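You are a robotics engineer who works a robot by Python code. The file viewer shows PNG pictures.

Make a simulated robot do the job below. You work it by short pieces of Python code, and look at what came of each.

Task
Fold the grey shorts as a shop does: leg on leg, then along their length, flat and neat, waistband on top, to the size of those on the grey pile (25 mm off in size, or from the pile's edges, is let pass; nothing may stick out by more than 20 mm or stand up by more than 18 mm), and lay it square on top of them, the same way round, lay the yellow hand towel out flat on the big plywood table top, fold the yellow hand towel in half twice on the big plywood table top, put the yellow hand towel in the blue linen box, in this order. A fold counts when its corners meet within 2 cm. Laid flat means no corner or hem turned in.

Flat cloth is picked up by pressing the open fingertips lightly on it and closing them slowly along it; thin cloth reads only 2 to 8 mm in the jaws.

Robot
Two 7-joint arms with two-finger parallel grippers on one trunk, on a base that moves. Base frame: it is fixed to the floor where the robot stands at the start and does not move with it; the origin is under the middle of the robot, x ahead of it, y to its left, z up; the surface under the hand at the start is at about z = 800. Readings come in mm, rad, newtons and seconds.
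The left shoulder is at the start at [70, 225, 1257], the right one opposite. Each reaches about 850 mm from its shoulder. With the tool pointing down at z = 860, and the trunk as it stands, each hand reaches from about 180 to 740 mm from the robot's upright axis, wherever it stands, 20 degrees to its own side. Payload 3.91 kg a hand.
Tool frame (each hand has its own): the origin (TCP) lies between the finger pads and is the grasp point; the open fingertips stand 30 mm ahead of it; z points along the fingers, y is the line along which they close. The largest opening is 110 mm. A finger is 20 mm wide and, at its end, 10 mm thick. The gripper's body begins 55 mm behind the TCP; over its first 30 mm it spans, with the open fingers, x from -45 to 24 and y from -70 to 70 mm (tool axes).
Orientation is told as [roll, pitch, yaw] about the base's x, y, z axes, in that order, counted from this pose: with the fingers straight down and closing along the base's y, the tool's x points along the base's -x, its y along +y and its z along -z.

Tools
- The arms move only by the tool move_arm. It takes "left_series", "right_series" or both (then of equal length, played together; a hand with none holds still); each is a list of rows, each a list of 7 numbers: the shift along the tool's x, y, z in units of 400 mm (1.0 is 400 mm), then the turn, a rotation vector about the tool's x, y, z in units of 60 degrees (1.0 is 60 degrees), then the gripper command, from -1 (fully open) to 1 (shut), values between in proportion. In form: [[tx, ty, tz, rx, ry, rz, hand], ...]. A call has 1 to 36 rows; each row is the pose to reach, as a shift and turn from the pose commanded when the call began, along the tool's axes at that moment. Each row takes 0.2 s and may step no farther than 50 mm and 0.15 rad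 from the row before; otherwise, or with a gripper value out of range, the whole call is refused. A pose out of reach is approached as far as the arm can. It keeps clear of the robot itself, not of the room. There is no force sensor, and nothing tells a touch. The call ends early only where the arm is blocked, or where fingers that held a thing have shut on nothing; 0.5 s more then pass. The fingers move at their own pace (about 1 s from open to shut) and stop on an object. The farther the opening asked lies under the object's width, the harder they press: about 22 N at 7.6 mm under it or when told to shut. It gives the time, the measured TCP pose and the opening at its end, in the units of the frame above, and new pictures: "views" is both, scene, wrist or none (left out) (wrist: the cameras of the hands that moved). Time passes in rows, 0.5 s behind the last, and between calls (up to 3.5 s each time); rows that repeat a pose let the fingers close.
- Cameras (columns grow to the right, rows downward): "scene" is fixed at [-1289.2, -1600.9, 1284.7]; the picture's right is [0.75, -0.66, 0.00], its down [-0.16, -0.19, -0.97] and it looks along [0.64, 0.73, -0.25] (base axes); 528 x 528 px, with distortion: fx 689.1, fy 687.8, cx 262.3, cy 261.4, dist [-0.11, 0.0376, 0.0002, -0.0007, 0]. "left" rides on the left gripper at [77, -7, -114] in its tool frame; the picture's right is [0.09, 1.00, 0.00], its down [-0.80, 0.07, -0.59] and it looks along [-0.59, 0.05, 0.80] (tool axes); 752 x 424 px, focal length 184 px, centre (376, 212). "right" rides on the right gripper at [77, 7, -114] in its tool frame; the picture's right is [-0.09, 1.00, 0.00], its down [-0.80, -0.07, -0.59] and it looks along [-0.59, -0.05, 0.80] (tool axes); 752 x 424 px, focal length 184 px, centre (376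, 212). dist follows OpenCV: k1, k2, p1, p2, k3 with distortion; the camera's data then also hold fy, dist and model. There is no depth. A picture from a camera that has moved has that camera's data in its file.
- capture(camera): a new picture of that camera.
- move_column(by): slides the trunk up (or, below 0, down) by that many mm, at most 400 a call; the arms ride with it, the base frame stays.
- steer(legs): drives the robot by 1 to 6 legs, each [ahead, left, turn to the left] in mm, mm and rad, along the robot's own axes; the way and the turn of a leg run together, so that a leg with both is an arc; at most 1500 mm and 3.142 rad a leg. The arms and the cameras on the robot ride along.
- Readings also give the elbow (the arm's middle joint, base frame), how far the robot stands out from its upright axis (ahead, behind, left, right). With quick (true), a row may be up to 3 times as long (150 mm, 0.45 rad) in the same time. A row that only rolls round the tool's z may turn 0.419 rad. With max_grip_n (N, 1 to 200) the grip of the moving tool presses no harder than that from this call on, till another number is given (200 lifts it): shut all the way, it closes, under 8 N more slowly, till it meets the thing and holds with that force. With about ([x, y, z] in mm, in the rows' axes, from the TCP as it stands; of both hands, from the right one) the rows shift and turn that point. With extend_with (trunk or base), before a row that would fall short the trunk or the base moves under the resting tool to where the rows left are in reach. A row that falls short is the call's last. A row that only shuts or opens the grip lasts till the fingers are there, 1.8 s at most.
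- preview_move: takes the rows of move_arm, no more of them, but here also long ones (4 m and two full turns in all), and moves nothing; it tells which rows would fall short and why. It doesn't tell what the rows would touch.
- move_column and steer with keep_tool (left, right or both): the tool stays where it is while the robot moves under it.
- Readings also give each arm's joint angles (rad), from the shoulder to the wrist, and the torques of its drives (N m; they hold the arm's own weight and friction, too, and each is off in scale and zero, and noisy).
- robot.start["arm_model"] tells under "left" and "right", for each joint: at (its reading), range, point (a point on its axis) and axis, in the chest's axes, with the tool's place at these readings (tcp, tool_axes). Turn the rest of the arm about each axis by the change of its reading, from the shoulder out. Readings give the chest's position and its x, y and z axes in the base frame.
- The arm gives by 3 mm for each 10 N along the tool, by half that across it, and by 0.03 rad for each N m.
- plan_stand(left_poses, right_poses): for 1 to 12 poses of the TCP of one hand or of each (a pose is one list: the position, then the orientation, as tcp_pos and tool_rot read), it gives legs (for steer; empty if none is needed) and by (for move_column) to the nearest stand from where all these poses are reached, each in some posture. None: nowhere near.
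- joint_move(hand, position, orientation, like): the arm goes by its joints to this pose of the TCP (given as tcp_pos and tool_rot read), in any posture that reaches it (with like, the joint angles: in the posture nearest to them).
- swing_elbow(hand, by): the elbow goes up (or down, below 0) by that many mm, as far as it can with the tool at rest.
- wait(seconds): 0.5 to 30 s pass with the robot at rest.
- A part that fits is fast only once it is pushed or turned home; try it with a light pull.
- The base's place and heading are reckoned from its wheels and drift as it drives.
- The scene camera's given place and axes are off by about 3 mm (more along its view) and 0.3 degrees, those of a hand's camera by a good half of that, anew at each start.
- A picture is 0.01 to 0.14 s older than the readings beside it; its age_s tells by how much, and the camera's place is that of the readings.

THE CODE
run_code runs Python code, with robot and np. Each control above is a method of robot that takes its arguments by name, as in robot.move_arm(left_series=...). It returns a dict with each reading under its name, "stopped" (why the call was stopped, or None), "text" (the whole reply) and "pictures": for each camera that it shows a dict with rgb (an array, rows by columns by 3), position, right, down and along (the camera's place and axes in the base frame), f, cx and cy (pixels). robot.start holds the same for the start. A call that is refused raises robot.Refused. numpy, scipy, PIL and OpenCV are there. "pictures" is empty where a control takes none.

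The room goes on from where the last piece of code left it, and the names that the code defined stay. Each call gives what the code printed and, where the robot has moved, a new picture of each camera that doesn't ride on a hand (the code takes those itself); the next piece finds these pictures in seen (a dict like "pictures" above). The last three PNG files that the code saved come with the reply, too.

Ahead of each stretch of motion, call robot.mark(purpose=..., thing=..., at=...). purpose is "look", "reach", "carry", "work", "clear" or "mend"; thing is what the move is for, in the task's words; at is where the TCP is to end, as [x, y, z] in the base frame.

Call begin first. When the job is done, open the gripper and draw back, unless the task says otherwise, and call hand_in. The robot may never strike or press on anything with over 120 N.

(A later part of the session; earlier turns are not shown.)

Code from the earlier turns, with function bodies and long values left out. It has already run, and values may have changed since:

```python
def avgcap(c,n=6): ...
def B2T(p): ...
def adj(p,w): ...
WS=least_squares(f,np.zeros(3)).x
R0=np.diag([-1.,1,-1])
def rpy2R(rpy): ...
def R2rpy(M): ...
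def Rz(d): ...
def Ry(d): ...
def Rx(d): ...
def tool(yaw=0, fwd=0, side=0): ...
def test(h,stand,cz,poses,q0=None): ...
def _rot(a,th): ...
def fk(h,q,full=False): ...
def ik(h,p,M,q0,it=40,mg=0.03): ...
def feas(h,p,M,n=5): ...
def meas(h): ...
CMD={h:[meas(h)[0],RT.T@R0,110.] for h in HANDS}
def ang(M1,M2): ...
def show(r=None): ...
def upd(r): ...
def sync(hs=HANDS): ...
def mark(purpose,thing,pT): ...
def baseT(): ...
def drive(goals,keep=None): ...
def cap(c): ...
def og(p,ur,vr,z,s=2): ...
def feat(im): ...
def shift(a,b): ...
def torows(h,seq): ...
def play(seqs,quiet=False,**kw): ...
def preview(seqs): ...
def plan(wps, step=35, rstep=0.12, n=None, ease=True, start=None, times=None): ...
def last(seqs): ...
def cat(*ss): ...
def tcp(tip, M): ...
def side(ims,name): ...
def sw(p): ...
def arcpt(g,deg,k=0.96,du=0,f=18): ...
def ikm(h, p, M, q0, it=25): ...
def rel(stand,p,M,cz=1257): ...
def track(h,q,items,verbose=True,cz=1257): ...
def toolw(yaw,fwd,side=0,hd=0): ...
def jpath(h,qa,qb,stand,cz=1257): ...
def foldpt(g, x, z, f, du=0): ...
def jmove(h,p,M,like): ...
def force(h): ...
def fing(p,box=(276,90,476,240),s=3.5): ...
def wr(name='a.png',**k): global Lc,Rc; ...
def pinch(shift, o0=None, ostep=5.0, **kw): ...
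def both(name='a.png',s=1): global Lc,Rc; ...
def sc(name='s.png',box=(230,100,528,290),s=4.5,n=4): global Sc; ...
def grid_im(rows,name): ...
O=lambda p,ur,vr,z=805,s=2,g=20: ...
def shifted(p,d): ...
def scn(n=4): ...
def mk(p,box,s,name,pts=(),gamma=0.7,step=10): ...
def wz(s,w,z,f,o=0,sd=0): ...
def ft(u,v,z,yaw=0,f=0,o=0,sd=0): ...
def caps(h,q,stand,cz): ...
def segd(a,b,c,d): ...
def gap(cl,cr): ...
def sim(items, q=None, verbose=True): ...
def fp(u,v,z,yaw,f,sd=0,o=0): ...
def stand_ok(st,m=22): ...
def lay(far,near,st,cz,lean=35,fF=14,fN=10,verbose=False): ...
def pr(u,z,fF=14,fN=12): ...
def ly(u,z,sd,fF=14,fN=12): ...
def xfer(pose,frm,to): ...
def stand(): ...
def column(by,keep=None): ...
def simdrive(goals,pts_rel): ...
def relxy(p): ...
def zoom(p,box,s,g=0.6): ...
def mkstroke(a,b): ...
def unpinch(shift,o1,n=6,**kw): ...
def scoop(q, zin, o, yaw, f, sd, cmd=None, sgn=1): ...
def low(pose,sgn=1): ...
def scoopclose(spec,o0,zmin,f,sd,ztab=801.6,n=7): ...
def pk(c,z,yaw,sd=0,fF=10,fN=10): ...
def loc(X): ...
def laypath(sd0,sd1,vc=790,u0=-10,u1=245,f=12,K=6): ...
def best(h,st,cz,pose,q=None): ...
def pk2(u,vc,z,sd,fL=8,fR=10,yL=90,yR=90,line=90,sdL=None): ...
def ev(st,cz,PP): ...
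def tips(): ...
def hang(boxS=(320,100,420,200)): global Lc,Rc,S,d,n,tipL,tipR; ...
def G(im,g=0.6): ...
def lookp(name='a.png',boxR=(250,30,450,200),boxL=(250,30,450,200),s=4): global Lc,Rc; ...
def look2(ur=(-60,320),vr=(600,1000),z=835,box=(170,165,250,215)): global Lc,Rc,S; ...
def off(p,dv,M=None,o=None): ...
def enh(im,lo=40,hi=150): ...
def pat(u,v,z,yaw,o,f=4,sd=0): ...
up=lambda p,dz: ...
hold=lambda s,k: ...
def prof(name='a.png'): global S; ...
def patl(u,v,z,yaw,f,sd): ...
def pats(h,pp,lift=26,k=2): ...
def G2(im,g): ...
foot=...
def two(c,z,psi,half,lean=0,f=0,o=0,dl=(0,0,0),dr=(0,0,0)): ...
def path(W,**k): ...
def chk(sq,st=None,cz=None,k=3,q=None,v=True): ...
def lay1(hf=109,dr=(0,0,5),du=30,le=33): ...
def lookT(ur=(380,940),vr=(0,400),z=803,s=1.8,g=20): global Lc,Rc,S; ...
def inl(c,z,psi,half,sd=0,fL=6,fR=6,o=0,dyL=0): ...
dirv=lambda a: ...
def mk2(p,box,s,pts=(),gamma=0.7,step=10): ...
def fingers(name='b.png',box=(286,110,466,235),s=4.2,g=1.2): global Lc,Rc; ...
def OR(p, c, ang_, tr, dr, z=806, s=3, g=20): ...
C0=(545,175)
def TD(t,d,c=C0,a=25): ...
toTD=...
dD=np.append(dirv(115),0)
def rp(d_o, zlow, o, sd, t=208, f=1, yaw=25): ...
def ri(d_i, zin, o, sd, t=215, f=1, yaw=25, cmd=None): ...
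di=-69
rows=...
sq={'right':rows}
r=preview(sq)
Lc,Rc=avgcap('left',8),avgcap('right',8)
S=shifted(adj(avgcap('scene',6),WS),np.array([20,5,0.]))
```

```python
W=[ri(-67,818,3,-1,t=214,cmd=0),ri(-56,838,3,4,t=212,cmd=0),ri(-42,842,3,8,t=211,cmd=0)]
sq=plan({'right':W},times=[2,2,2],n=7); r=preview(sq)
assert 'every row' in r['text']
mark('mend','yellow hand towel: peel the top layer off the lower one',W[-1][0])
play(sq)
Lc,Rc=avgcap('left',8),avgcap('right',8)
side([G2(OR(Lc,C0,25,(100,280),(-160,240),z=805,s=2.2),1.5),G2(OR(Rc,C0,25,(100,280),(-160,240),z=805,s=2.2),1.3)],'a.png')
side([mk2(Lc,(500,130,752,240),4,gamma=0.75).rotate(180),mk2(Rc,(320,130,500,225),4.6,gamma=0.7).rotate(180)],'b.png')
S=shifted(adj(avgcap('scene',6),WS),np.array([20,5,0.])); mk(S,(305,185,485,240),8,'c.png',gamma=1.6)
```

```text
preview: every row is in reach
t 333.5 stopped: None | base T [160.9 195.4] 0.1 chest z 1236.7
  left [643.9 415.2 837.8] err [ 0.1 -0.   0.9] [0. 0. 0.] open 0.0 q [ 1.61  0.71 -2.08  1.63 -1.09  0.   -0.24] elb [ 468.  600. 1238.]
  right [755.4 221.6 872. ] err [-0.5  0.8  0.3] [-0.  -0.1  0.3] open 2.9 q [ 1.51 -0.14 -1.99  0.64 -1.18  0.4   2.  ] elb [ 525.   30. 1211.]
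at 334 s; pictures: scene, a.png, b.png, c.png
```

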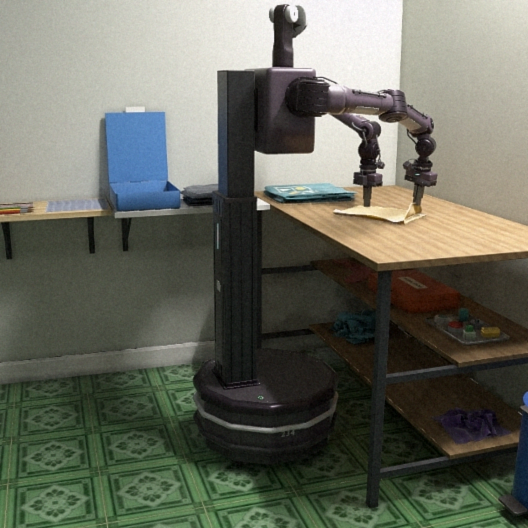

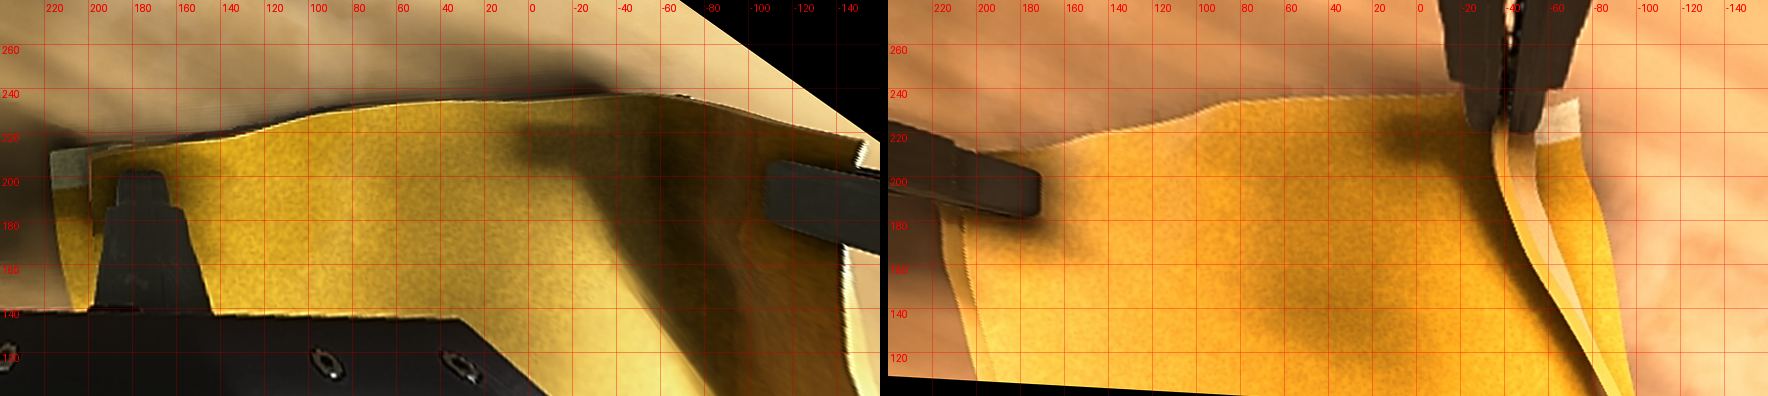

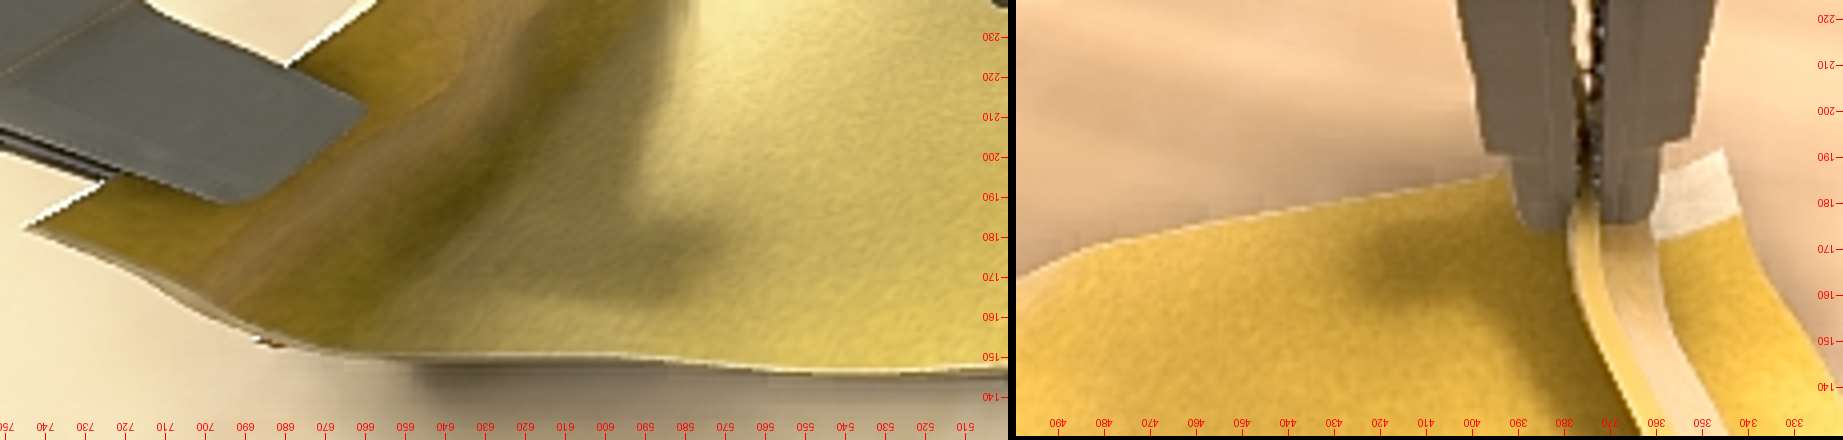

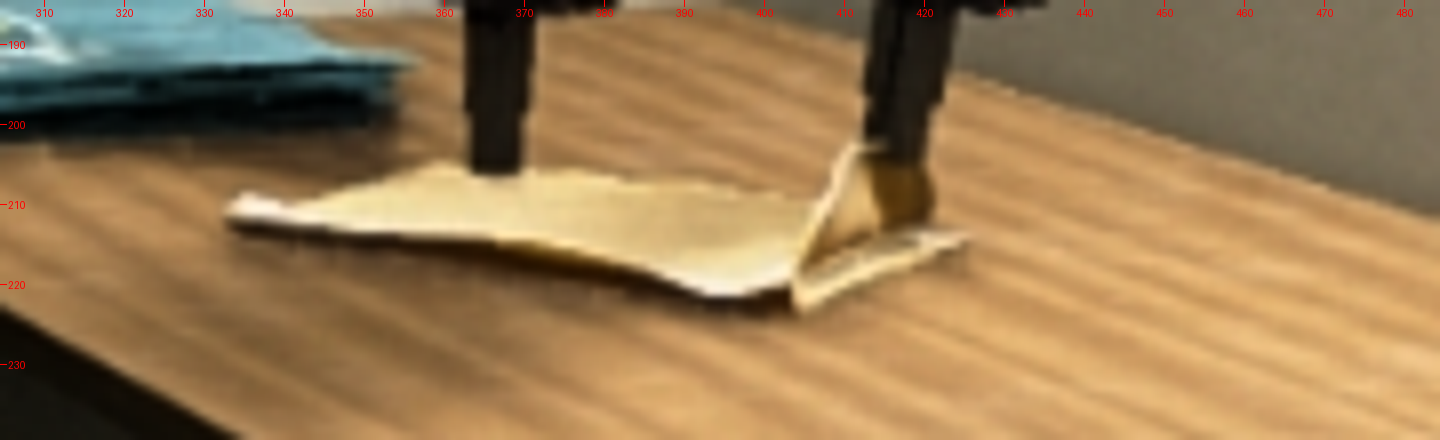

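```python
c0=tuple(CMD['right'])
print([(toTD(x[:2]).round(1).tolist(),x[2].round(1).item()) for x in foot((c0[0],c0[1],3))])
def rpc(d_o,z,o,sd,cmd,t=208): 
    p=rp(d_o,z,o,sd,t=t); return (p[0],p[1],cmd)
rows=[rpc(-46,840,5,9,16,210),rpc(-52,838,14,10,28,210),rpc(-59,835,25,11,40,209),rpc(-64,829,36,11,45),rpc(-66,821,44,11,45),rpc(-66,814,45,11,45),rpc(-62,810,45,11,45),rpc(-56,809,45,11,45),rpc(-53,806.5,45,11,45),rpc(-53,803,45,11,45),rpc(-53,801.3,45,11,45)]
print([(toTD(x[:2]).round(1).tolist(),x[2].round(1).item()) for x in foot(rows[-1])])
sq={'right':rows}; r=preview(sq)
assert 'every row' in r['text']
mark('mend','yellow hand towel: pin the lower layer',rows[-1][0])
try: play(sq)
except RuntimeError as e: print(e)
Lc,Rc=avgcap('left',8),avgcap('right',8)
side([G2(OR(Lc,C0,25,(100,280),(-160,240),z=805,s=2.2),1.5),G2(OR(Rc,C0,25,(100,280),(-160,240),z=805,s=2.2),1.3)],'a.png')
side([mk2(Lc,(500,130,752,240),4,gamma=0.75).rotate(180),mk2(Rc,(300,130,480,235),4.6,gamma=0.7).rotate(180)],'b.png')
S=shifted(adj(avgcap('scene',6),WS),np.array([20,5,0.])); mk(S,(305,185,485,240),8,'c.png',gamma=1.6)
```

```text
[([221.0, -54.9], 840.5), ([221.0, -45.0], 841.9), ([221.0, -42.0], 842.3), ([221.0, -32.1], 843.7), ([201.0, -54.8], 840.2), ([201.0, -44.9], 841.6), ([201.0, -42.0], 842.0), ([201.0, -32.1], 843.4)]
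[([218.0, -62.8], 801.6), ([218.0, -53.0], 803.6), ([218.0, -8.9], 812.1), ([218.0, 1.0], 814.0), ([198.0, -62.8], 801.3), ([198.0, -53.0], 803.2), ([198.0, -8.8], 811.8), ([198.0, 1.0], 813.7)]
preview: every row is in reach
t 336.0 stopped: None | base T [160.8 195.4] 0.1 chest z 1236.7
  left [643.5 414.9 838.1] err [-0.2 -0.3  1.2] [-0.1 -0.2  0. ] open 0.0 q [ 1.61  0.71 -2.08  1.63 -1.09  0.   -0.24] elb [ 468.  600. 1237.]
  right [748.3 229.8 841.7] err [-0.2  0.3  4.6] [-0.5 -0.2  0.1] open 45.0 q [ 1.45 -0.18 -2.05  0.58 -1.1   0.46  2.02] elb [ 520.   38. 1193.]
at 336 s; pictures: scene, a.png, b.png, c.png
```

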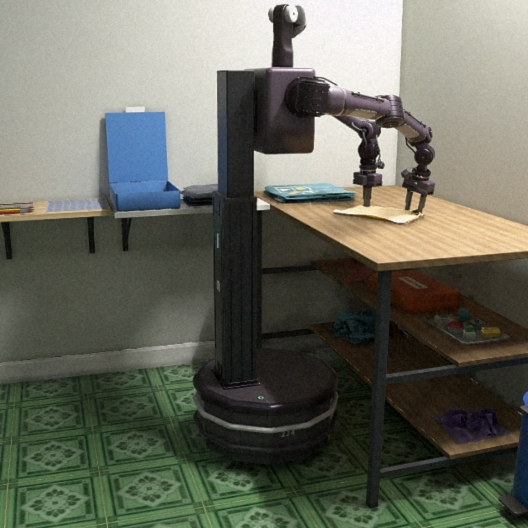

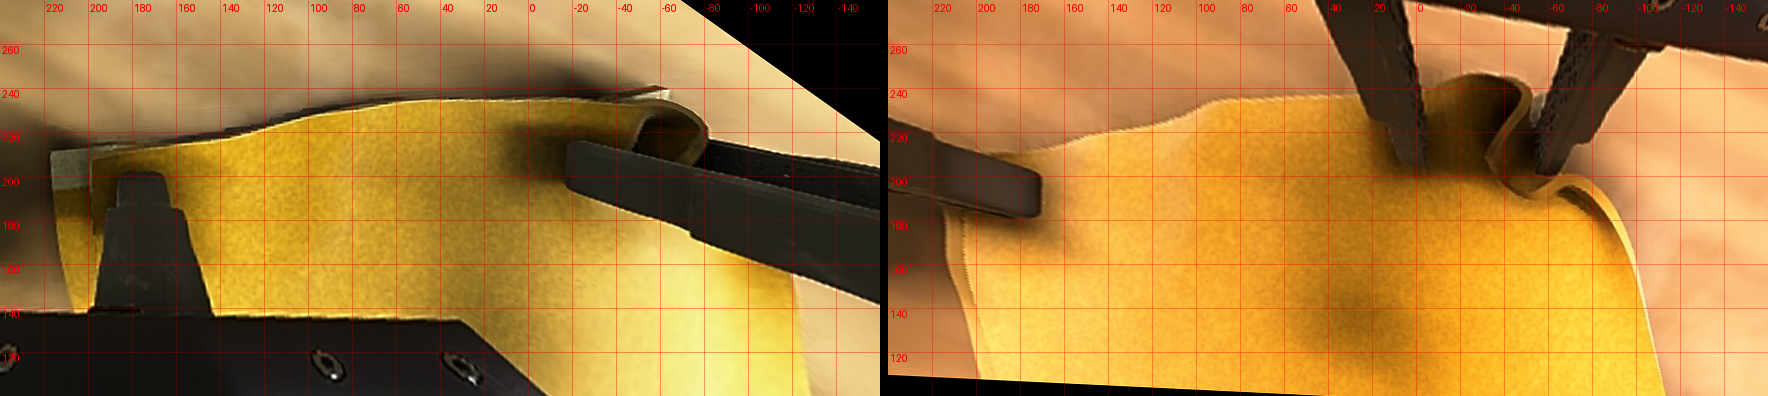

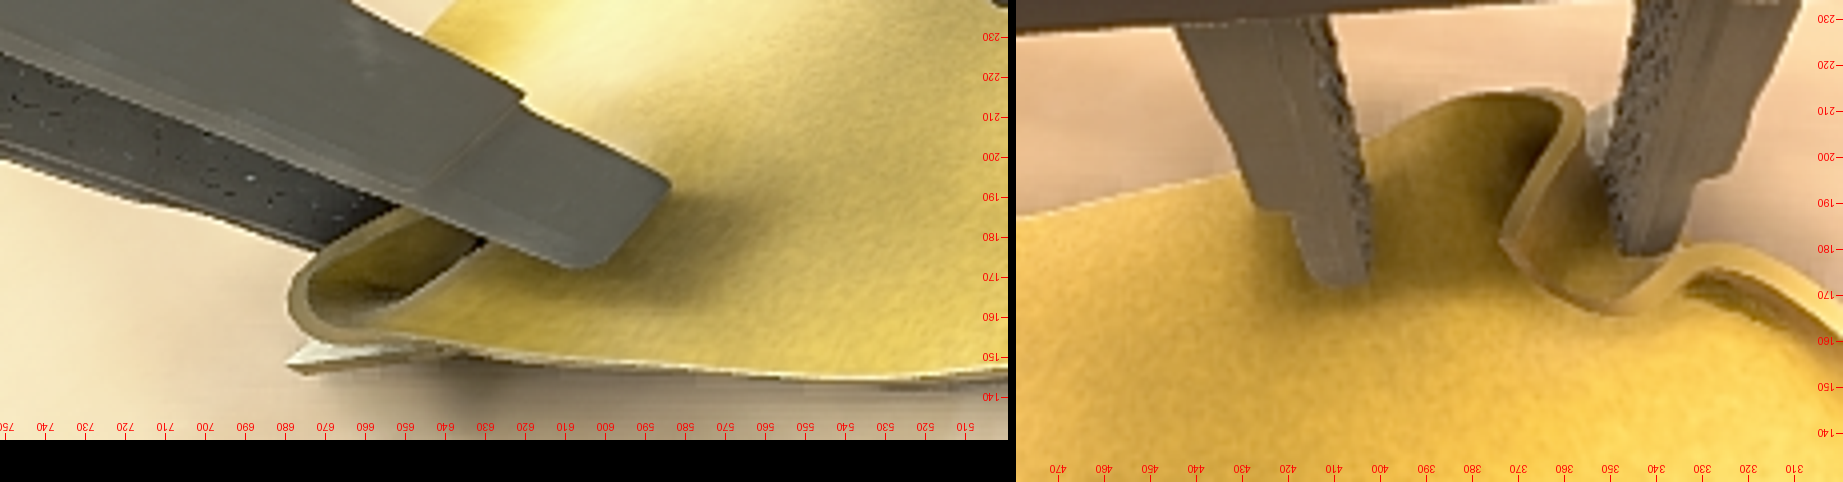

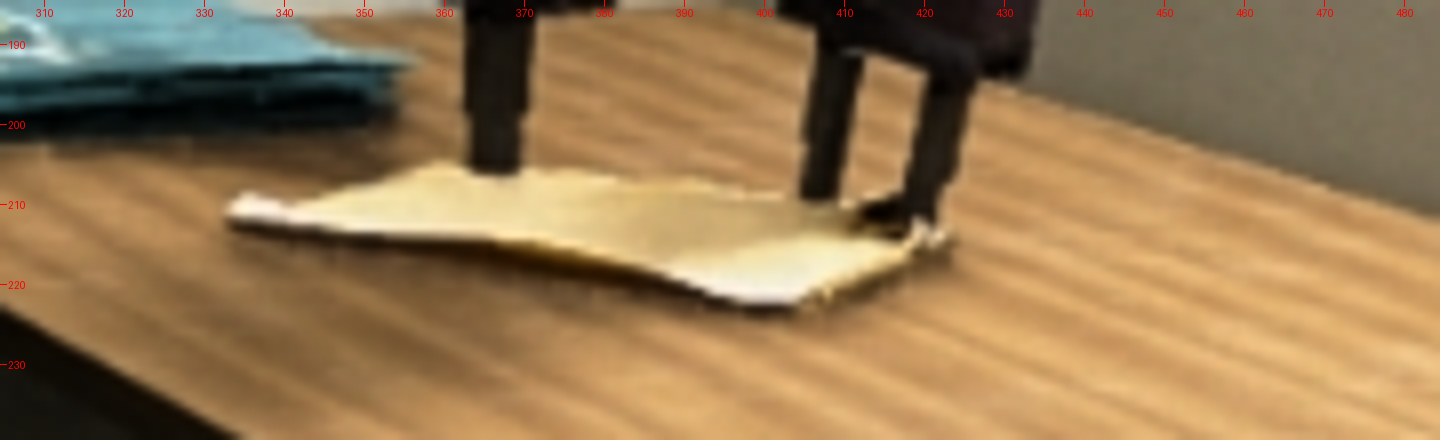

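```python
l1=tuple(CMD['left'])
s2={'left':[off(l1,dD*x+[0,0,0.3]) for x in (2,5,9,13,17,20)]}
r=preview(s2); assert 'every row' in r['text']
mark('mend','yellow hand towel: slide the top layer over the lower one',s2['left'][-1][0])
play(s2)
def lk():
    global Lc,Rc,S
    Lc,Rc=avgcap('left',8),avgcap('right',8)
    side([G2(OR(Lc,C0,25,(100,280),(-130,270),z=806,s=2.2),1.5),G2(OR(Rc,C0,25,(100,280),(-130,270),z=806,s=2.2),1.3)],'a.png')
    side([mk2(Lc,(500,130,752,240),4,gamma=0.75).rotate(180),mk2(Rc,(300,130,480,235),4.6,gamma=0.7).rotate(180)],'b.png')
    S=shifted(adj(avgcap('scene',6),WS),np.array([20,5,0.])); mk(S,(305,185,485,240),8,'c.png',gamma=1.6)
lk()
```

```text
preview: every row is in reach
t 337.5 stopped: None | base T [160.9 195.4] 0.1 chest z 1236.6
  left [635.2 432.  837.8] err [-0.1 -1.3  0.6] [-0.3 -0.1  0. ] open 0.0 q [ 1.62  0.77 -2.09  1.66 -1.08 -0.01 -0.27] elb [ 456.  615. 1238.]
  right [748.3 229.8 841.7] err [-0.2  0.4  4.6] [-0.6 -0.2  0.1] open 44.8 q [ 1.45 -0.18 -2.05  0.58 -1.11  0.47  2.02] elb [ 520.   39. 1192.]
at 338 s; pictures: scene, a.png, b.png, c.png
```

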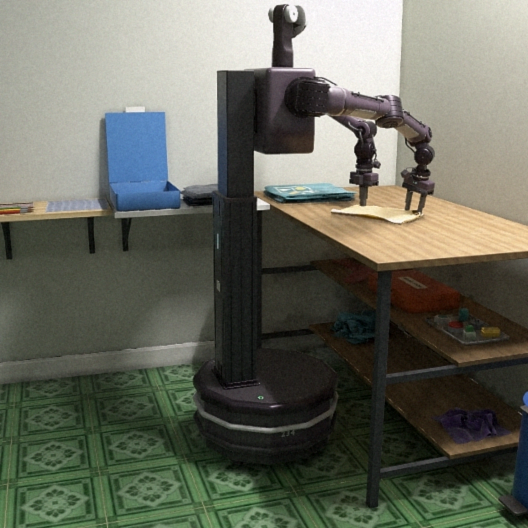

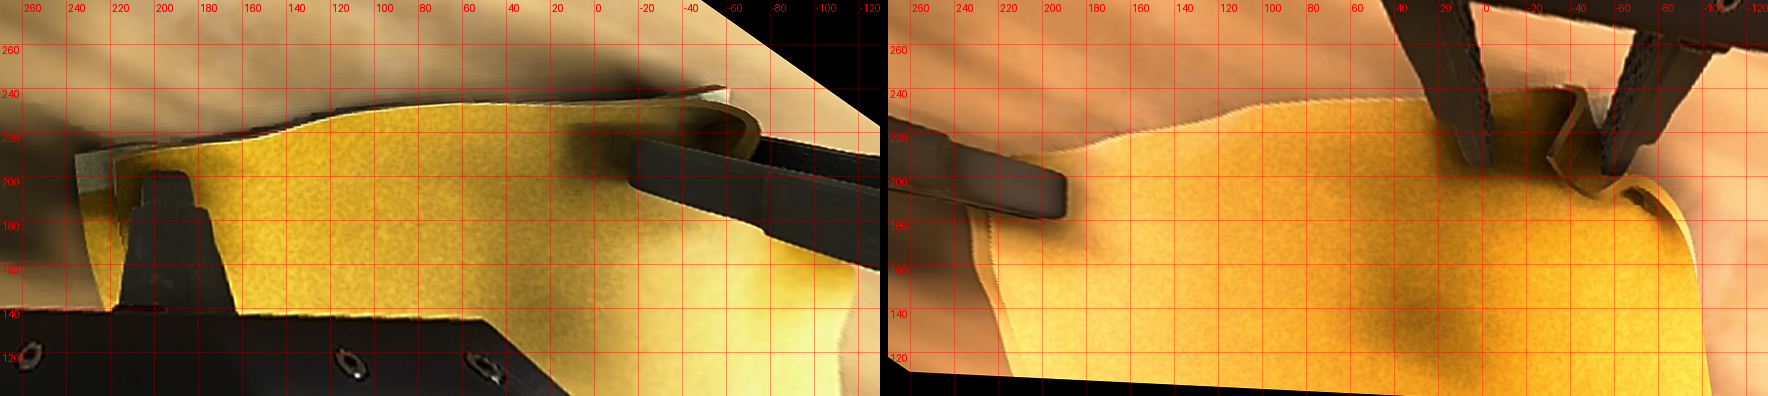

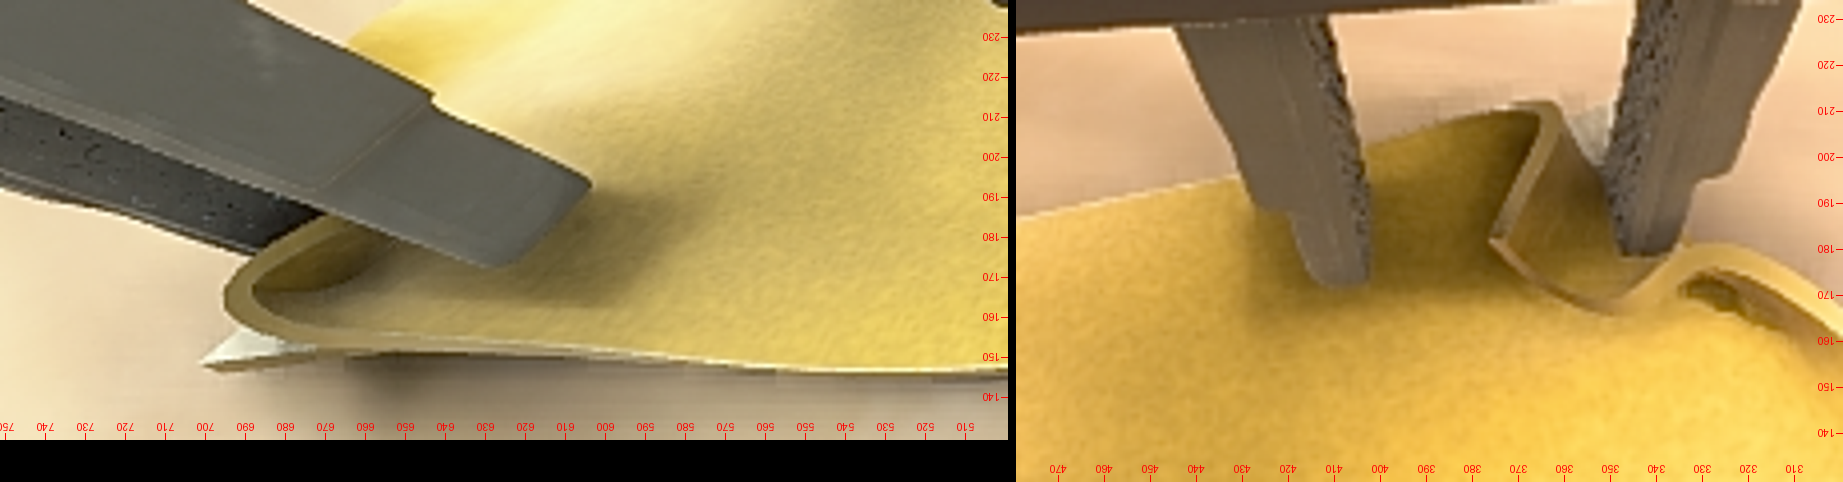

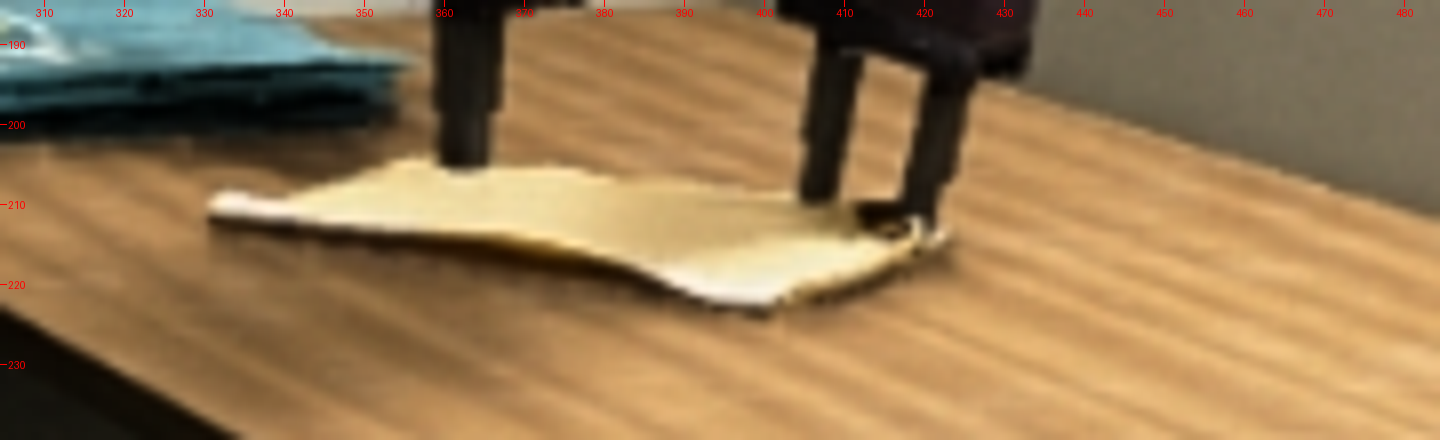

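```python
l1=tuple(CMD['left'])
s2={'left':[off(l1,dD*x) for x in (2,5,8,11,14)]}
r=preview(s2); assert 'every row' in r['text']
mark('mend','yellow hand towel: slide the top layer over the lower one',s2['left'][-1][0])
play(s2); lk()
```

```text
preview: every row is in reach
t 338.9 stopped: None | base T [160.9 195.4] 0.1 chest z 1236.6
  left [629.1 444.2 837.9] err [-0.2 -1.8  0.7] [-0.3 -0.1  0. ] open 0.0 q [ 1.63  0.81 -2.1   1.69 -1.08 -0.02 -0.3 ] elb [ 448.  625. 1239.]
  right [748.2 230.5 841.7] err [-0.3  1.   4.6] [-0.5 -0.2  0.1] open 44.8 q [ 1.45 -0.18 -2.05  0.58 -1.1   0.47  2.02] elb [ 521.   40. 1192.]
at 339 s; pictures: scene, a.png, b.png, c.png
```

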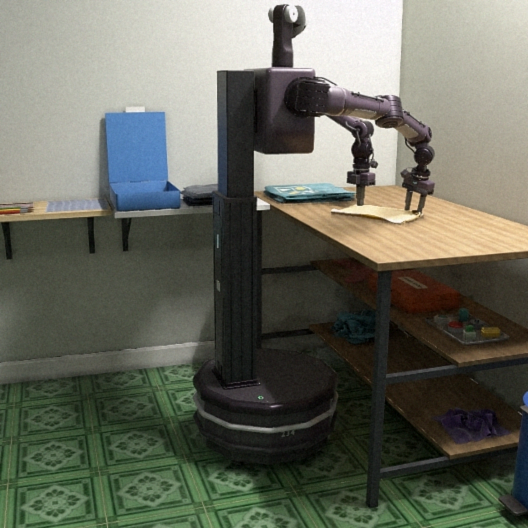

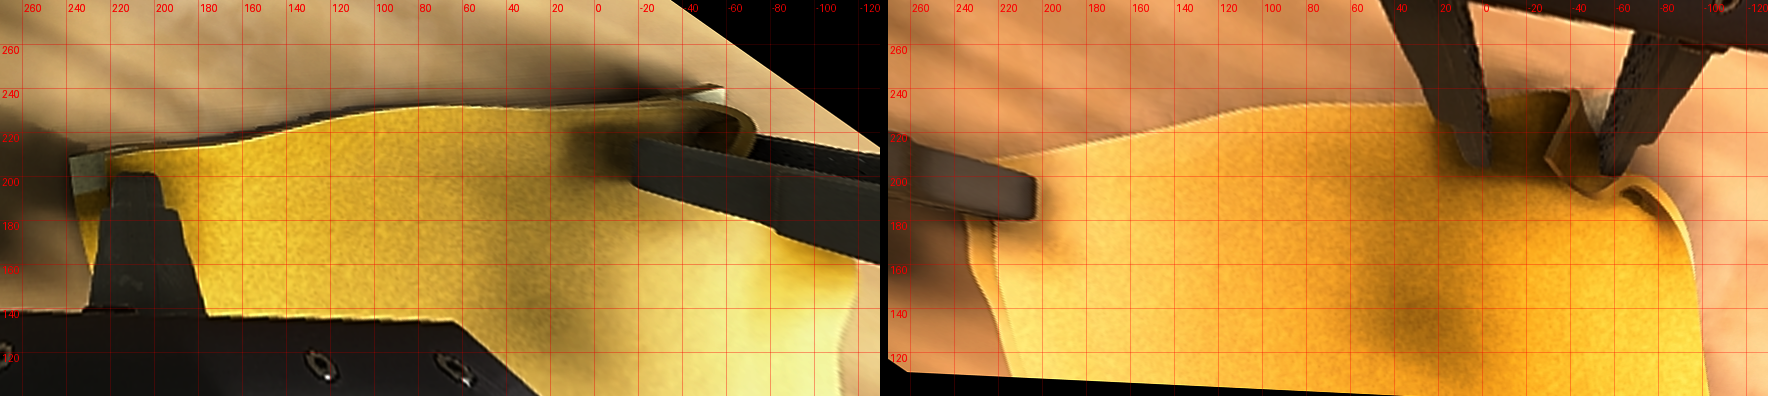

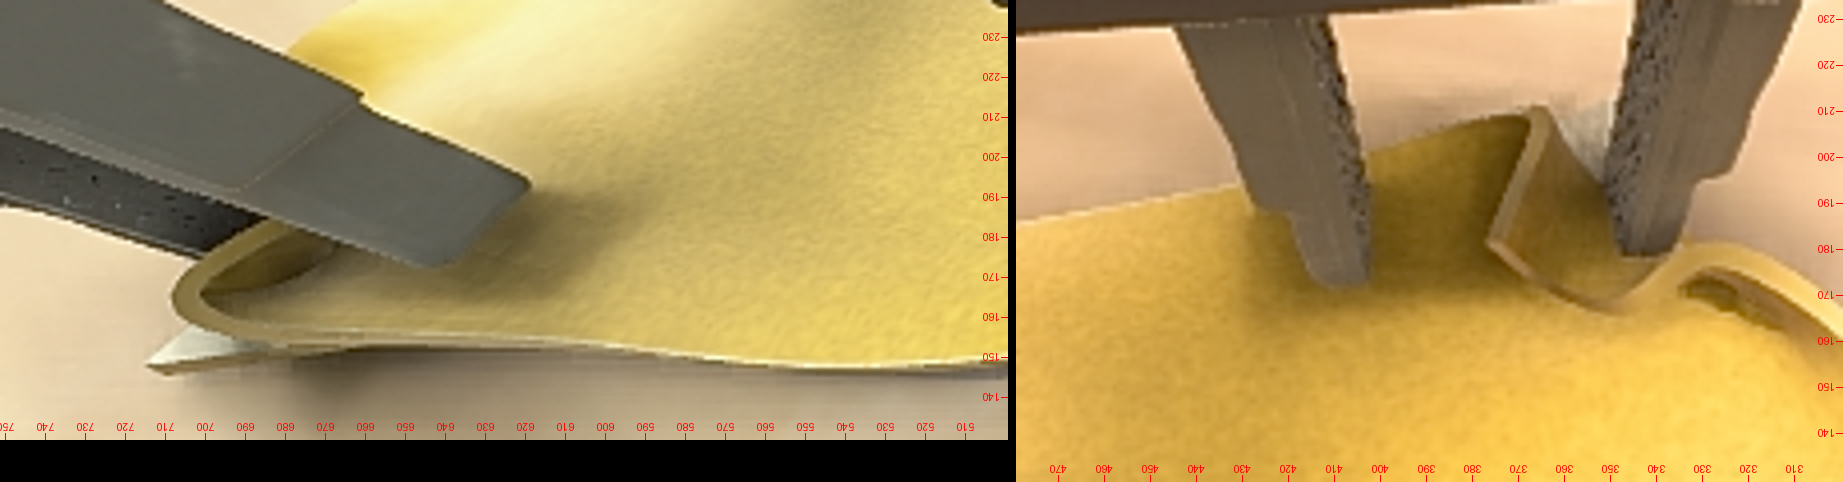

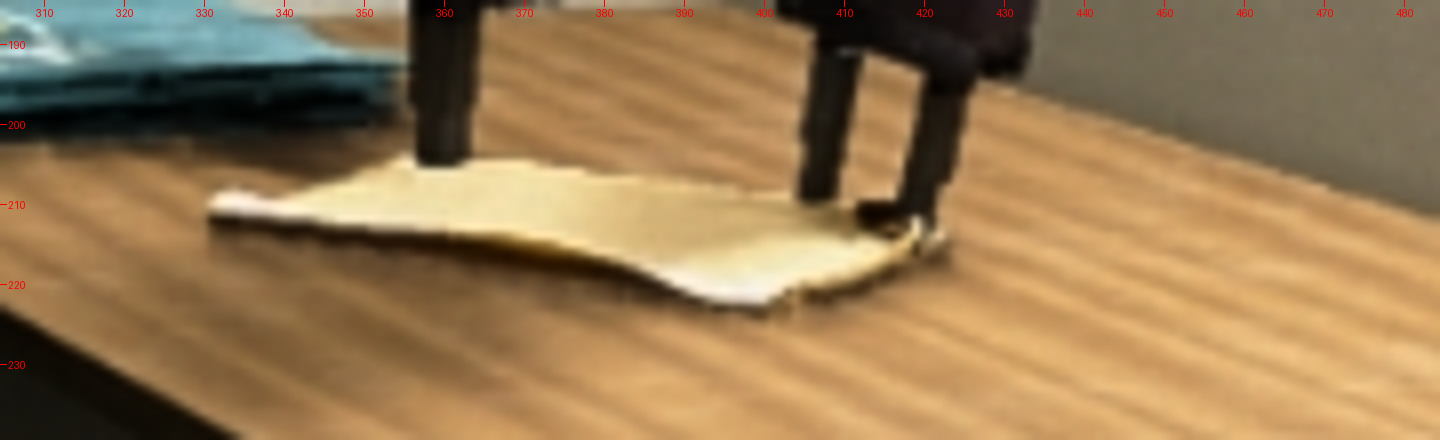

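```python
def rfar(f,sd,z,o=45,tc=218,dc=-57):
    # right hand: middle of the outer finger's far tip edge at (tc,dc), lowest corner at z
    M=Rz(25)@Rx(sd)@Ry(-f)@R0
    tip=np.append(TD(tc,dc),0)+M[:,1]*(o/2+5)+M[:,0]*10
    p=(tip-30*M[:,2],M,o); zz=min(x[2] for x in foot(p)); return (p[0]+[0,0,z-zz],M,o)
for f,sd in [(-10,10),(-15,10),(-20,10)]:
    p=rfar(f,sd,801.5); print(f,sd,[(toTD(x[:2]).round(1).tolist(),x[2].round(1).item()) for x in foot(p)])
    preview(plan({'right':[p]}))
```

```text
-10 10 [([218.0, -61.9], 801.5), ([218.0, -52.1], 803.2), ([218.0, -7.8], 811.1), ([218.0, 2.1], 812.8), ([198.3, -62.5], 804.9), ([198.3, -52.7], 806.7), ([198.3, -8.4], 814.5), ([198.3, 1.5], 816.2)]
preview: right hand would fall short: row 2 (row 2: joint 3 at its end (1 is at the shoulder); short by 3.0 mm and 0.087 rad; another posture of the arm reaches the last pose; with extend_with the robot looks for a place from which the rows are in reach)
-15 10 [([218.0, -61.9], 801.5), ([218.0, -52.1], 803.2), ([218.0, -7.8], 811.1), ([218.0, 2.1], 812.8), ([198.7, -62.8], 806.6), ([198.7, -53.0], 808.3), ([198.7, -8.7], 816.1), ([198.7, 1.2], 817.9)]
preview: right hand would fall short: row 2, 3 (row 2: joint 3 at its end (1 is at the shoulder); short by 4.0 mm and 0.087 rad; the last pose is in reach with the trunk moved by -50.0 mm; with extend_with the robot looks for a place from which the rows are in reach)
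-20 10 [([218.0, -61.9], 801.5), ([218.0, -52.1], 803.2), ([218.0, -7.8], 811.1), ([218.0, 2.1], 812.8), ([199.2, -63.1], 808.2), ([199.2, -53.3], 810.0), ([199.2, -8.9], 817.8), ([199.2, 0.9], 819.5)]
preview: right hand would fall short: row 2, 3, 4 (row 2: the arm can't take that pose from this posture; short by 4.0 mm and 0.105 rad; no clear posture reaches the last pose from here; it does with the base 71.0 mm ahead and 71.0 to the left; it does with the tool turned by [0.017, -0.524, -0.087] rad about the base axes; with extend_with the robot looks for a place from which the rows are in reach)
at 339 s; pictures: scene
```

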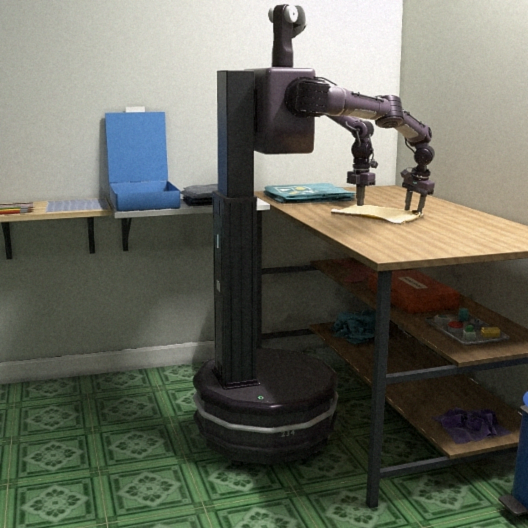

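```python
l1=tuple(CMD['left']); print(toTD(tips()[0][:2]))
lq=lambda d,z: ft(*TD(191,d),z,204,0,0)
rows=[rp(-53,807,45,11,t=208),rp(-54,811,45,11,t=210),rp(-54,811.5,45,10.5,t=219),rp(-53,810,45,10,t=227),rp(-52,806,45,10,t=228,f=0),rp(-52,802,45,10,t=228,f=0),rp(-52,799.8,45,10,t=228,f=0)]
lrow=[lq(209,809),lq(208,813),lq(201,814),lq(195,813),lq(194,810),lq(194,807.5),lq(194,807)]
sq={'right':rows,'left':lrow}; r=preview(sq)
assert 'every row' in r['text']
mark('mend','yellow hand towel: pin the lower layer',rows[-1][0])
play(sq); lk()
```

```text
[191. 210.]
preview: every row is in reach
t 341.1 stopped: None | base T [160.8 195.4] 0.1 chest z 1236.3
  left [636.  431.2 838.8] err [-0.1 -0.4  1.8] [-0.1 -0.2  0.1] open 0.0 q [ 1.62  0.76 -2.08  1.66 -1.09 -0.01 -0.27] elb [ 458.  614. 1237.]
  right [766.1 239.7 840.4] err [-0.3  0.1  5.4] [-0.3 -0.1 -0.1] open 44.6 q [ 1.48 -0.32 -2.5   0.47 -0.81  0.84  2.31] elb [ 509.   75. 1195.]
at 341 s; pictures: scene, a.png, b.png, c.png
```

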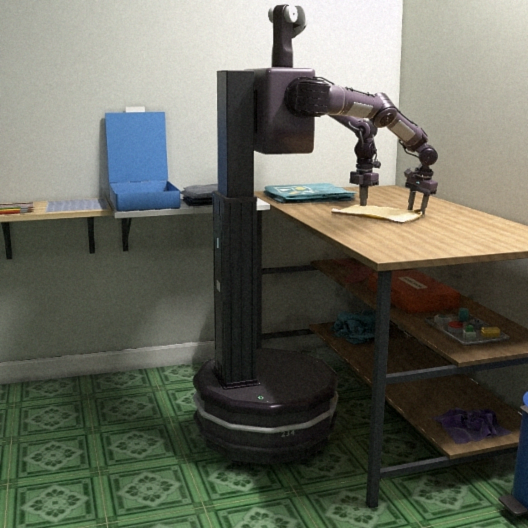

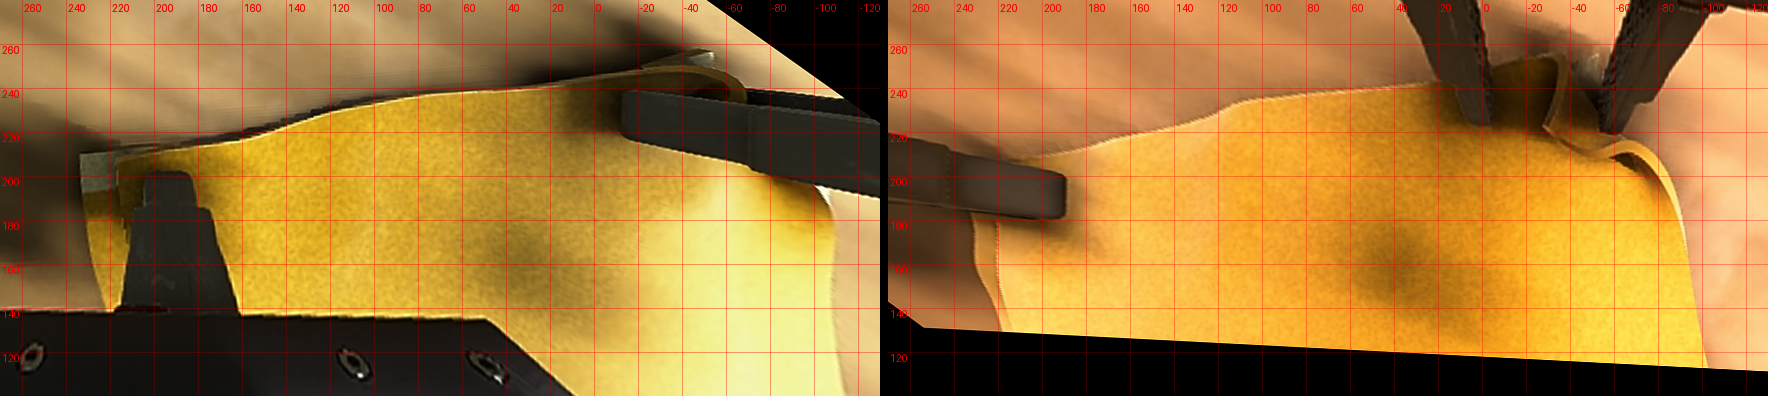

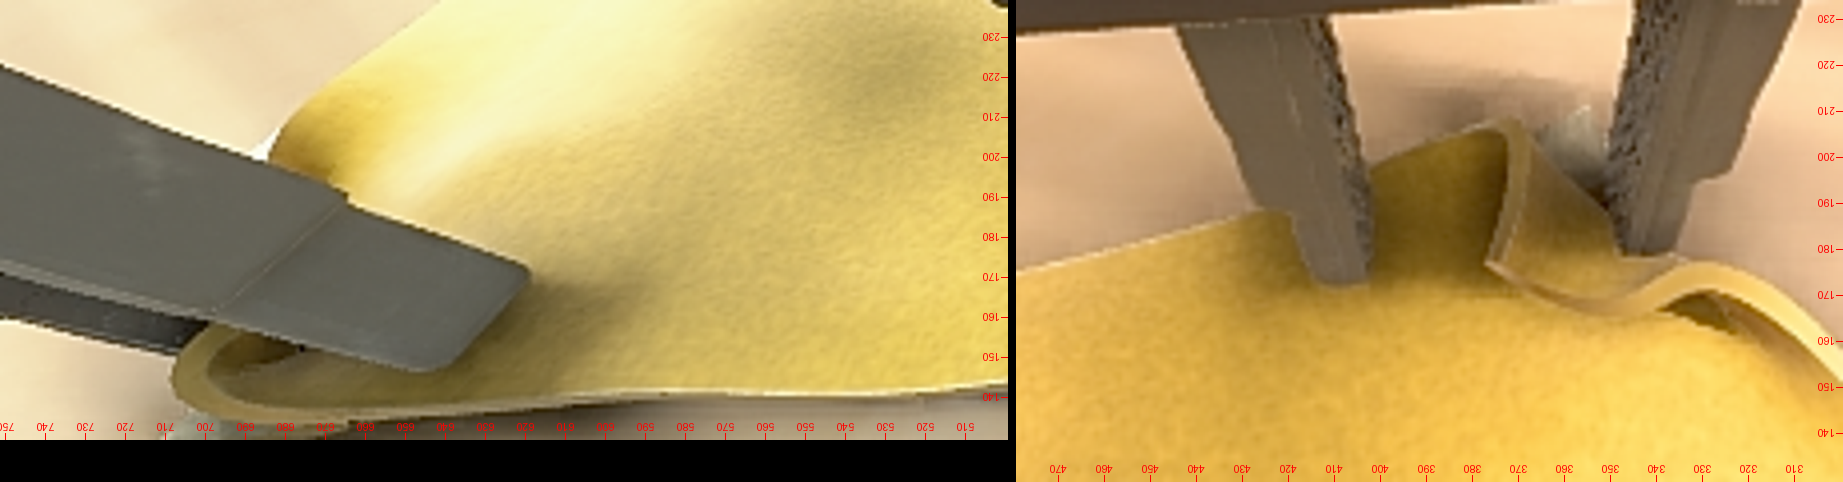

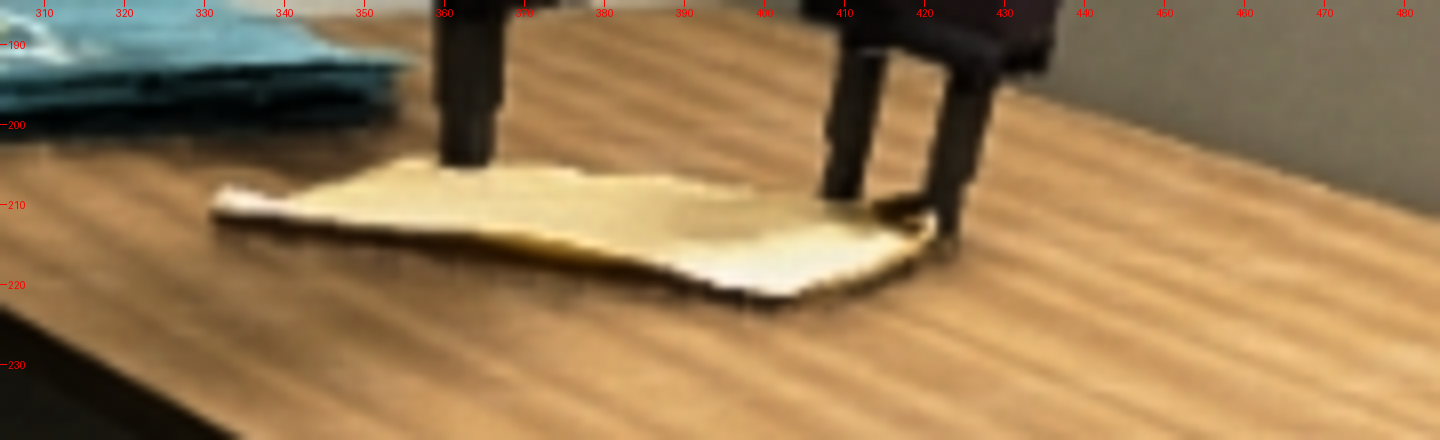

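```python
rows=[rp(-53,805,45,9,t=228,f=1),rp(-56,810,45,6,t=226,f=2),rp(-61,812,45,4,t=222,f=3),rp(-64,812,45,3,t=220,f=3)]
sq={'right':rows}; r=preview(sq)
assert 'every row' in r['text']
mark('mend','yellow hand towel: free the top layer\'s corner',rows[-1][0])
play(sq); lk()
```

```text
preview: every row is in reach
t 342.3 stopped: None | base T [160.9 195.4] 0.1 chest z 1235.6
  left [636.4 431.3 838. ] err [ 0.2 -0.2  1. ] [0. 0. 0.] open 0.0 q [ 1.62  0.77 -2.08  1.67 -1.09 -0.01 -0.27] elb [ 456.  614. 1237.]
  right [760.7 228.7 844. ] err [-0.5  0.5 -0.1] [ 0.  -0.1 -0.1] open 44.9 q [ 1.55 -0.22 -2.3   0.7  -0.95  0.52  2.26] elb [ 520.   51. 1216.]
at 342 s; pictures: scene, a.png, b.png, c.png
```

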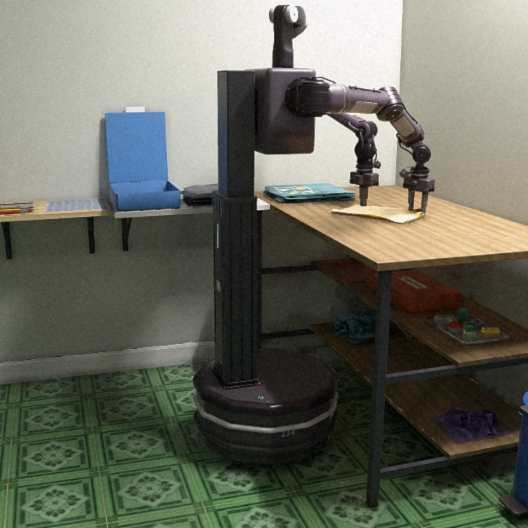

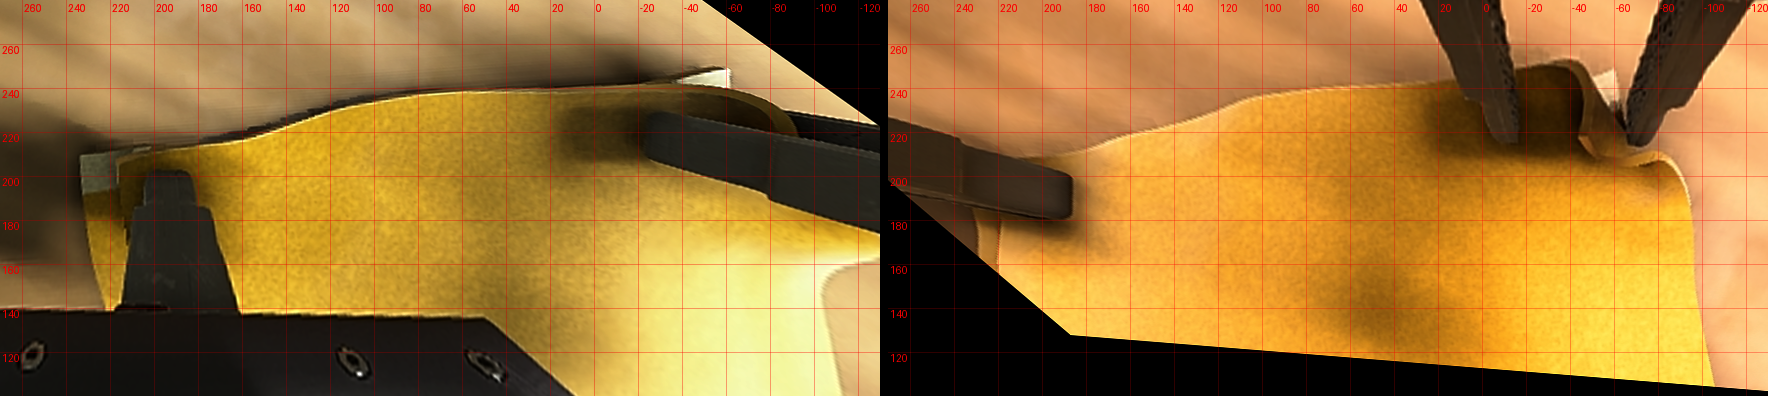

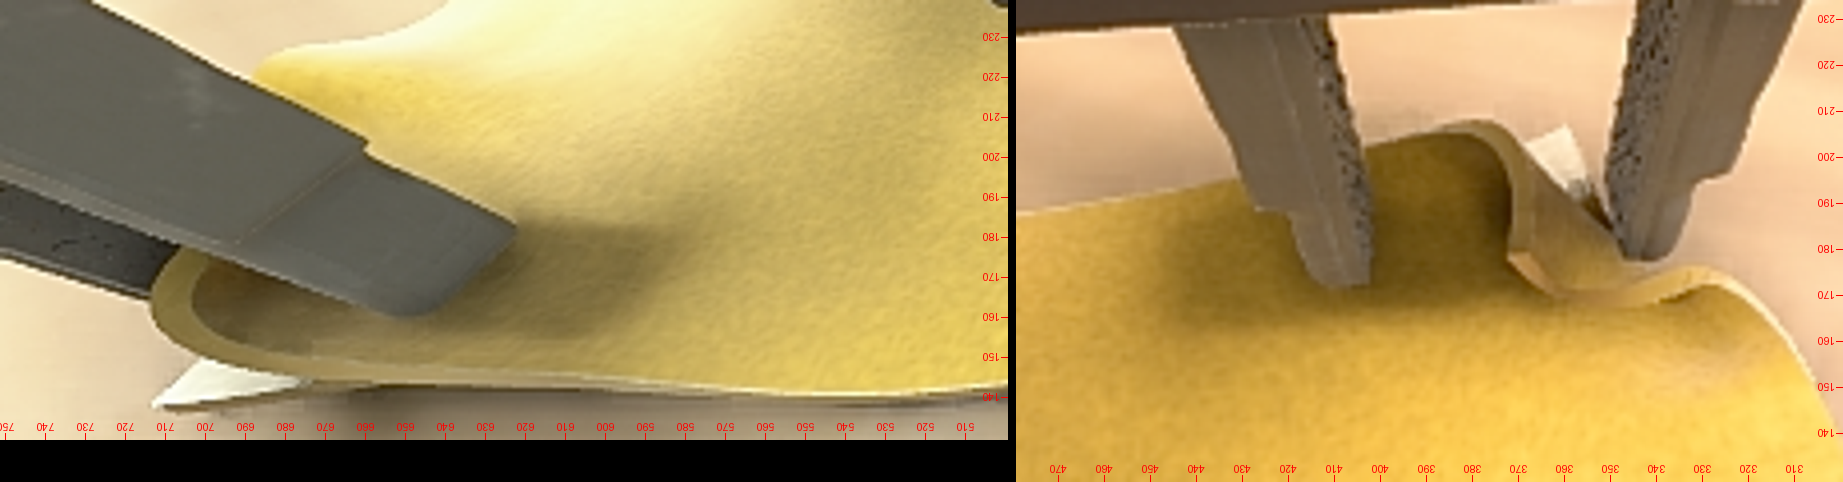

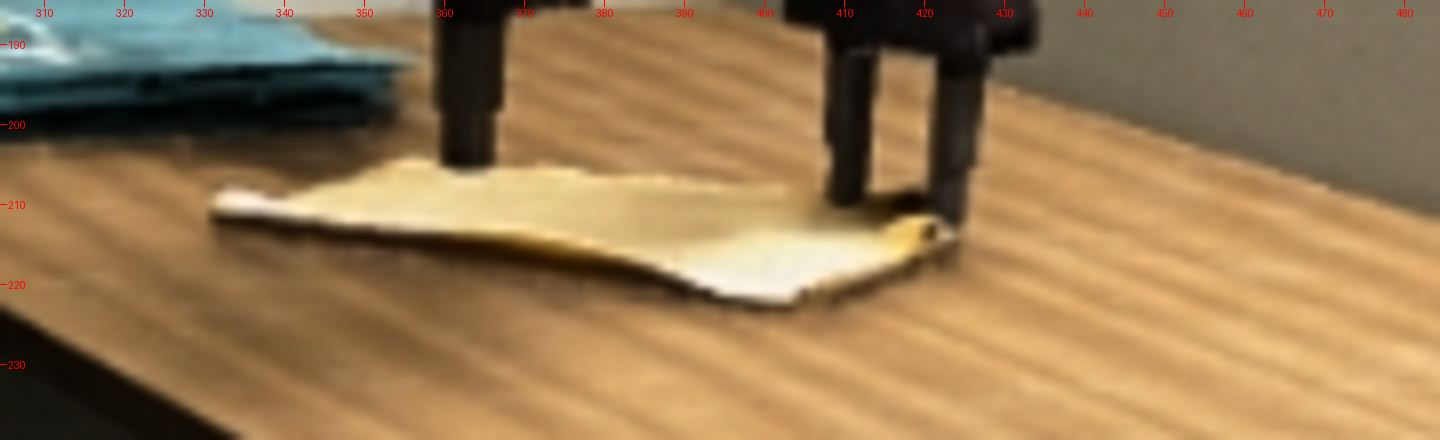

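```python
def rmid(dm,z,o,sd,cmd,t=220,f=2):
    p=rp(dm-o/2,z,o,sd,t=t,f=f); return (p[0],p[1],cmd)
rows=[rmid(-43,812,43,3,38),rmid(-45.5,811.5,37,2,30),rmid(-48.5,811,30,1,22),rmid(-51.5,810.5,22,0,14),rmid(-54,810,15,0,0),rmid(-55,809.5,8,0,0),rmid(-55,809.5,4,0,0),rmid(-55,809.5,4,0,0)]
sq={'right':rows}; r=preview(sq)
assert 'every row' in r['text']
mark('mend','yellow hand towel: grip the top layer\'s corner',rows[-1][0])
play(sq); lk()
```

```text
preview: every row is in reach
t 344.6 stopped: None | base T [160.9 195.5] 0.1 chest z 1235.7
  left [636.4 431.  838.1] err [ 0.3 -0.5  1.1] [-0.2 -0.1  0. ] open 0.0 q [ 1.62  0.77 -2.08  1.66 -1.09 -0.01 -0.27] elb [ 456.  614. 1237.]
  right [765.6 219.  840.3] err [-1.1  1.4  0.5] [ 0.1 -0.2  0.1] open 7.4 q [ 1.53 -0.27 -2.36  0.62 -0.98  0.55  2.24] elb [ 516.   62. 1210.]
at 345 s; pictures: scene, a.png, b.png, c.png
```

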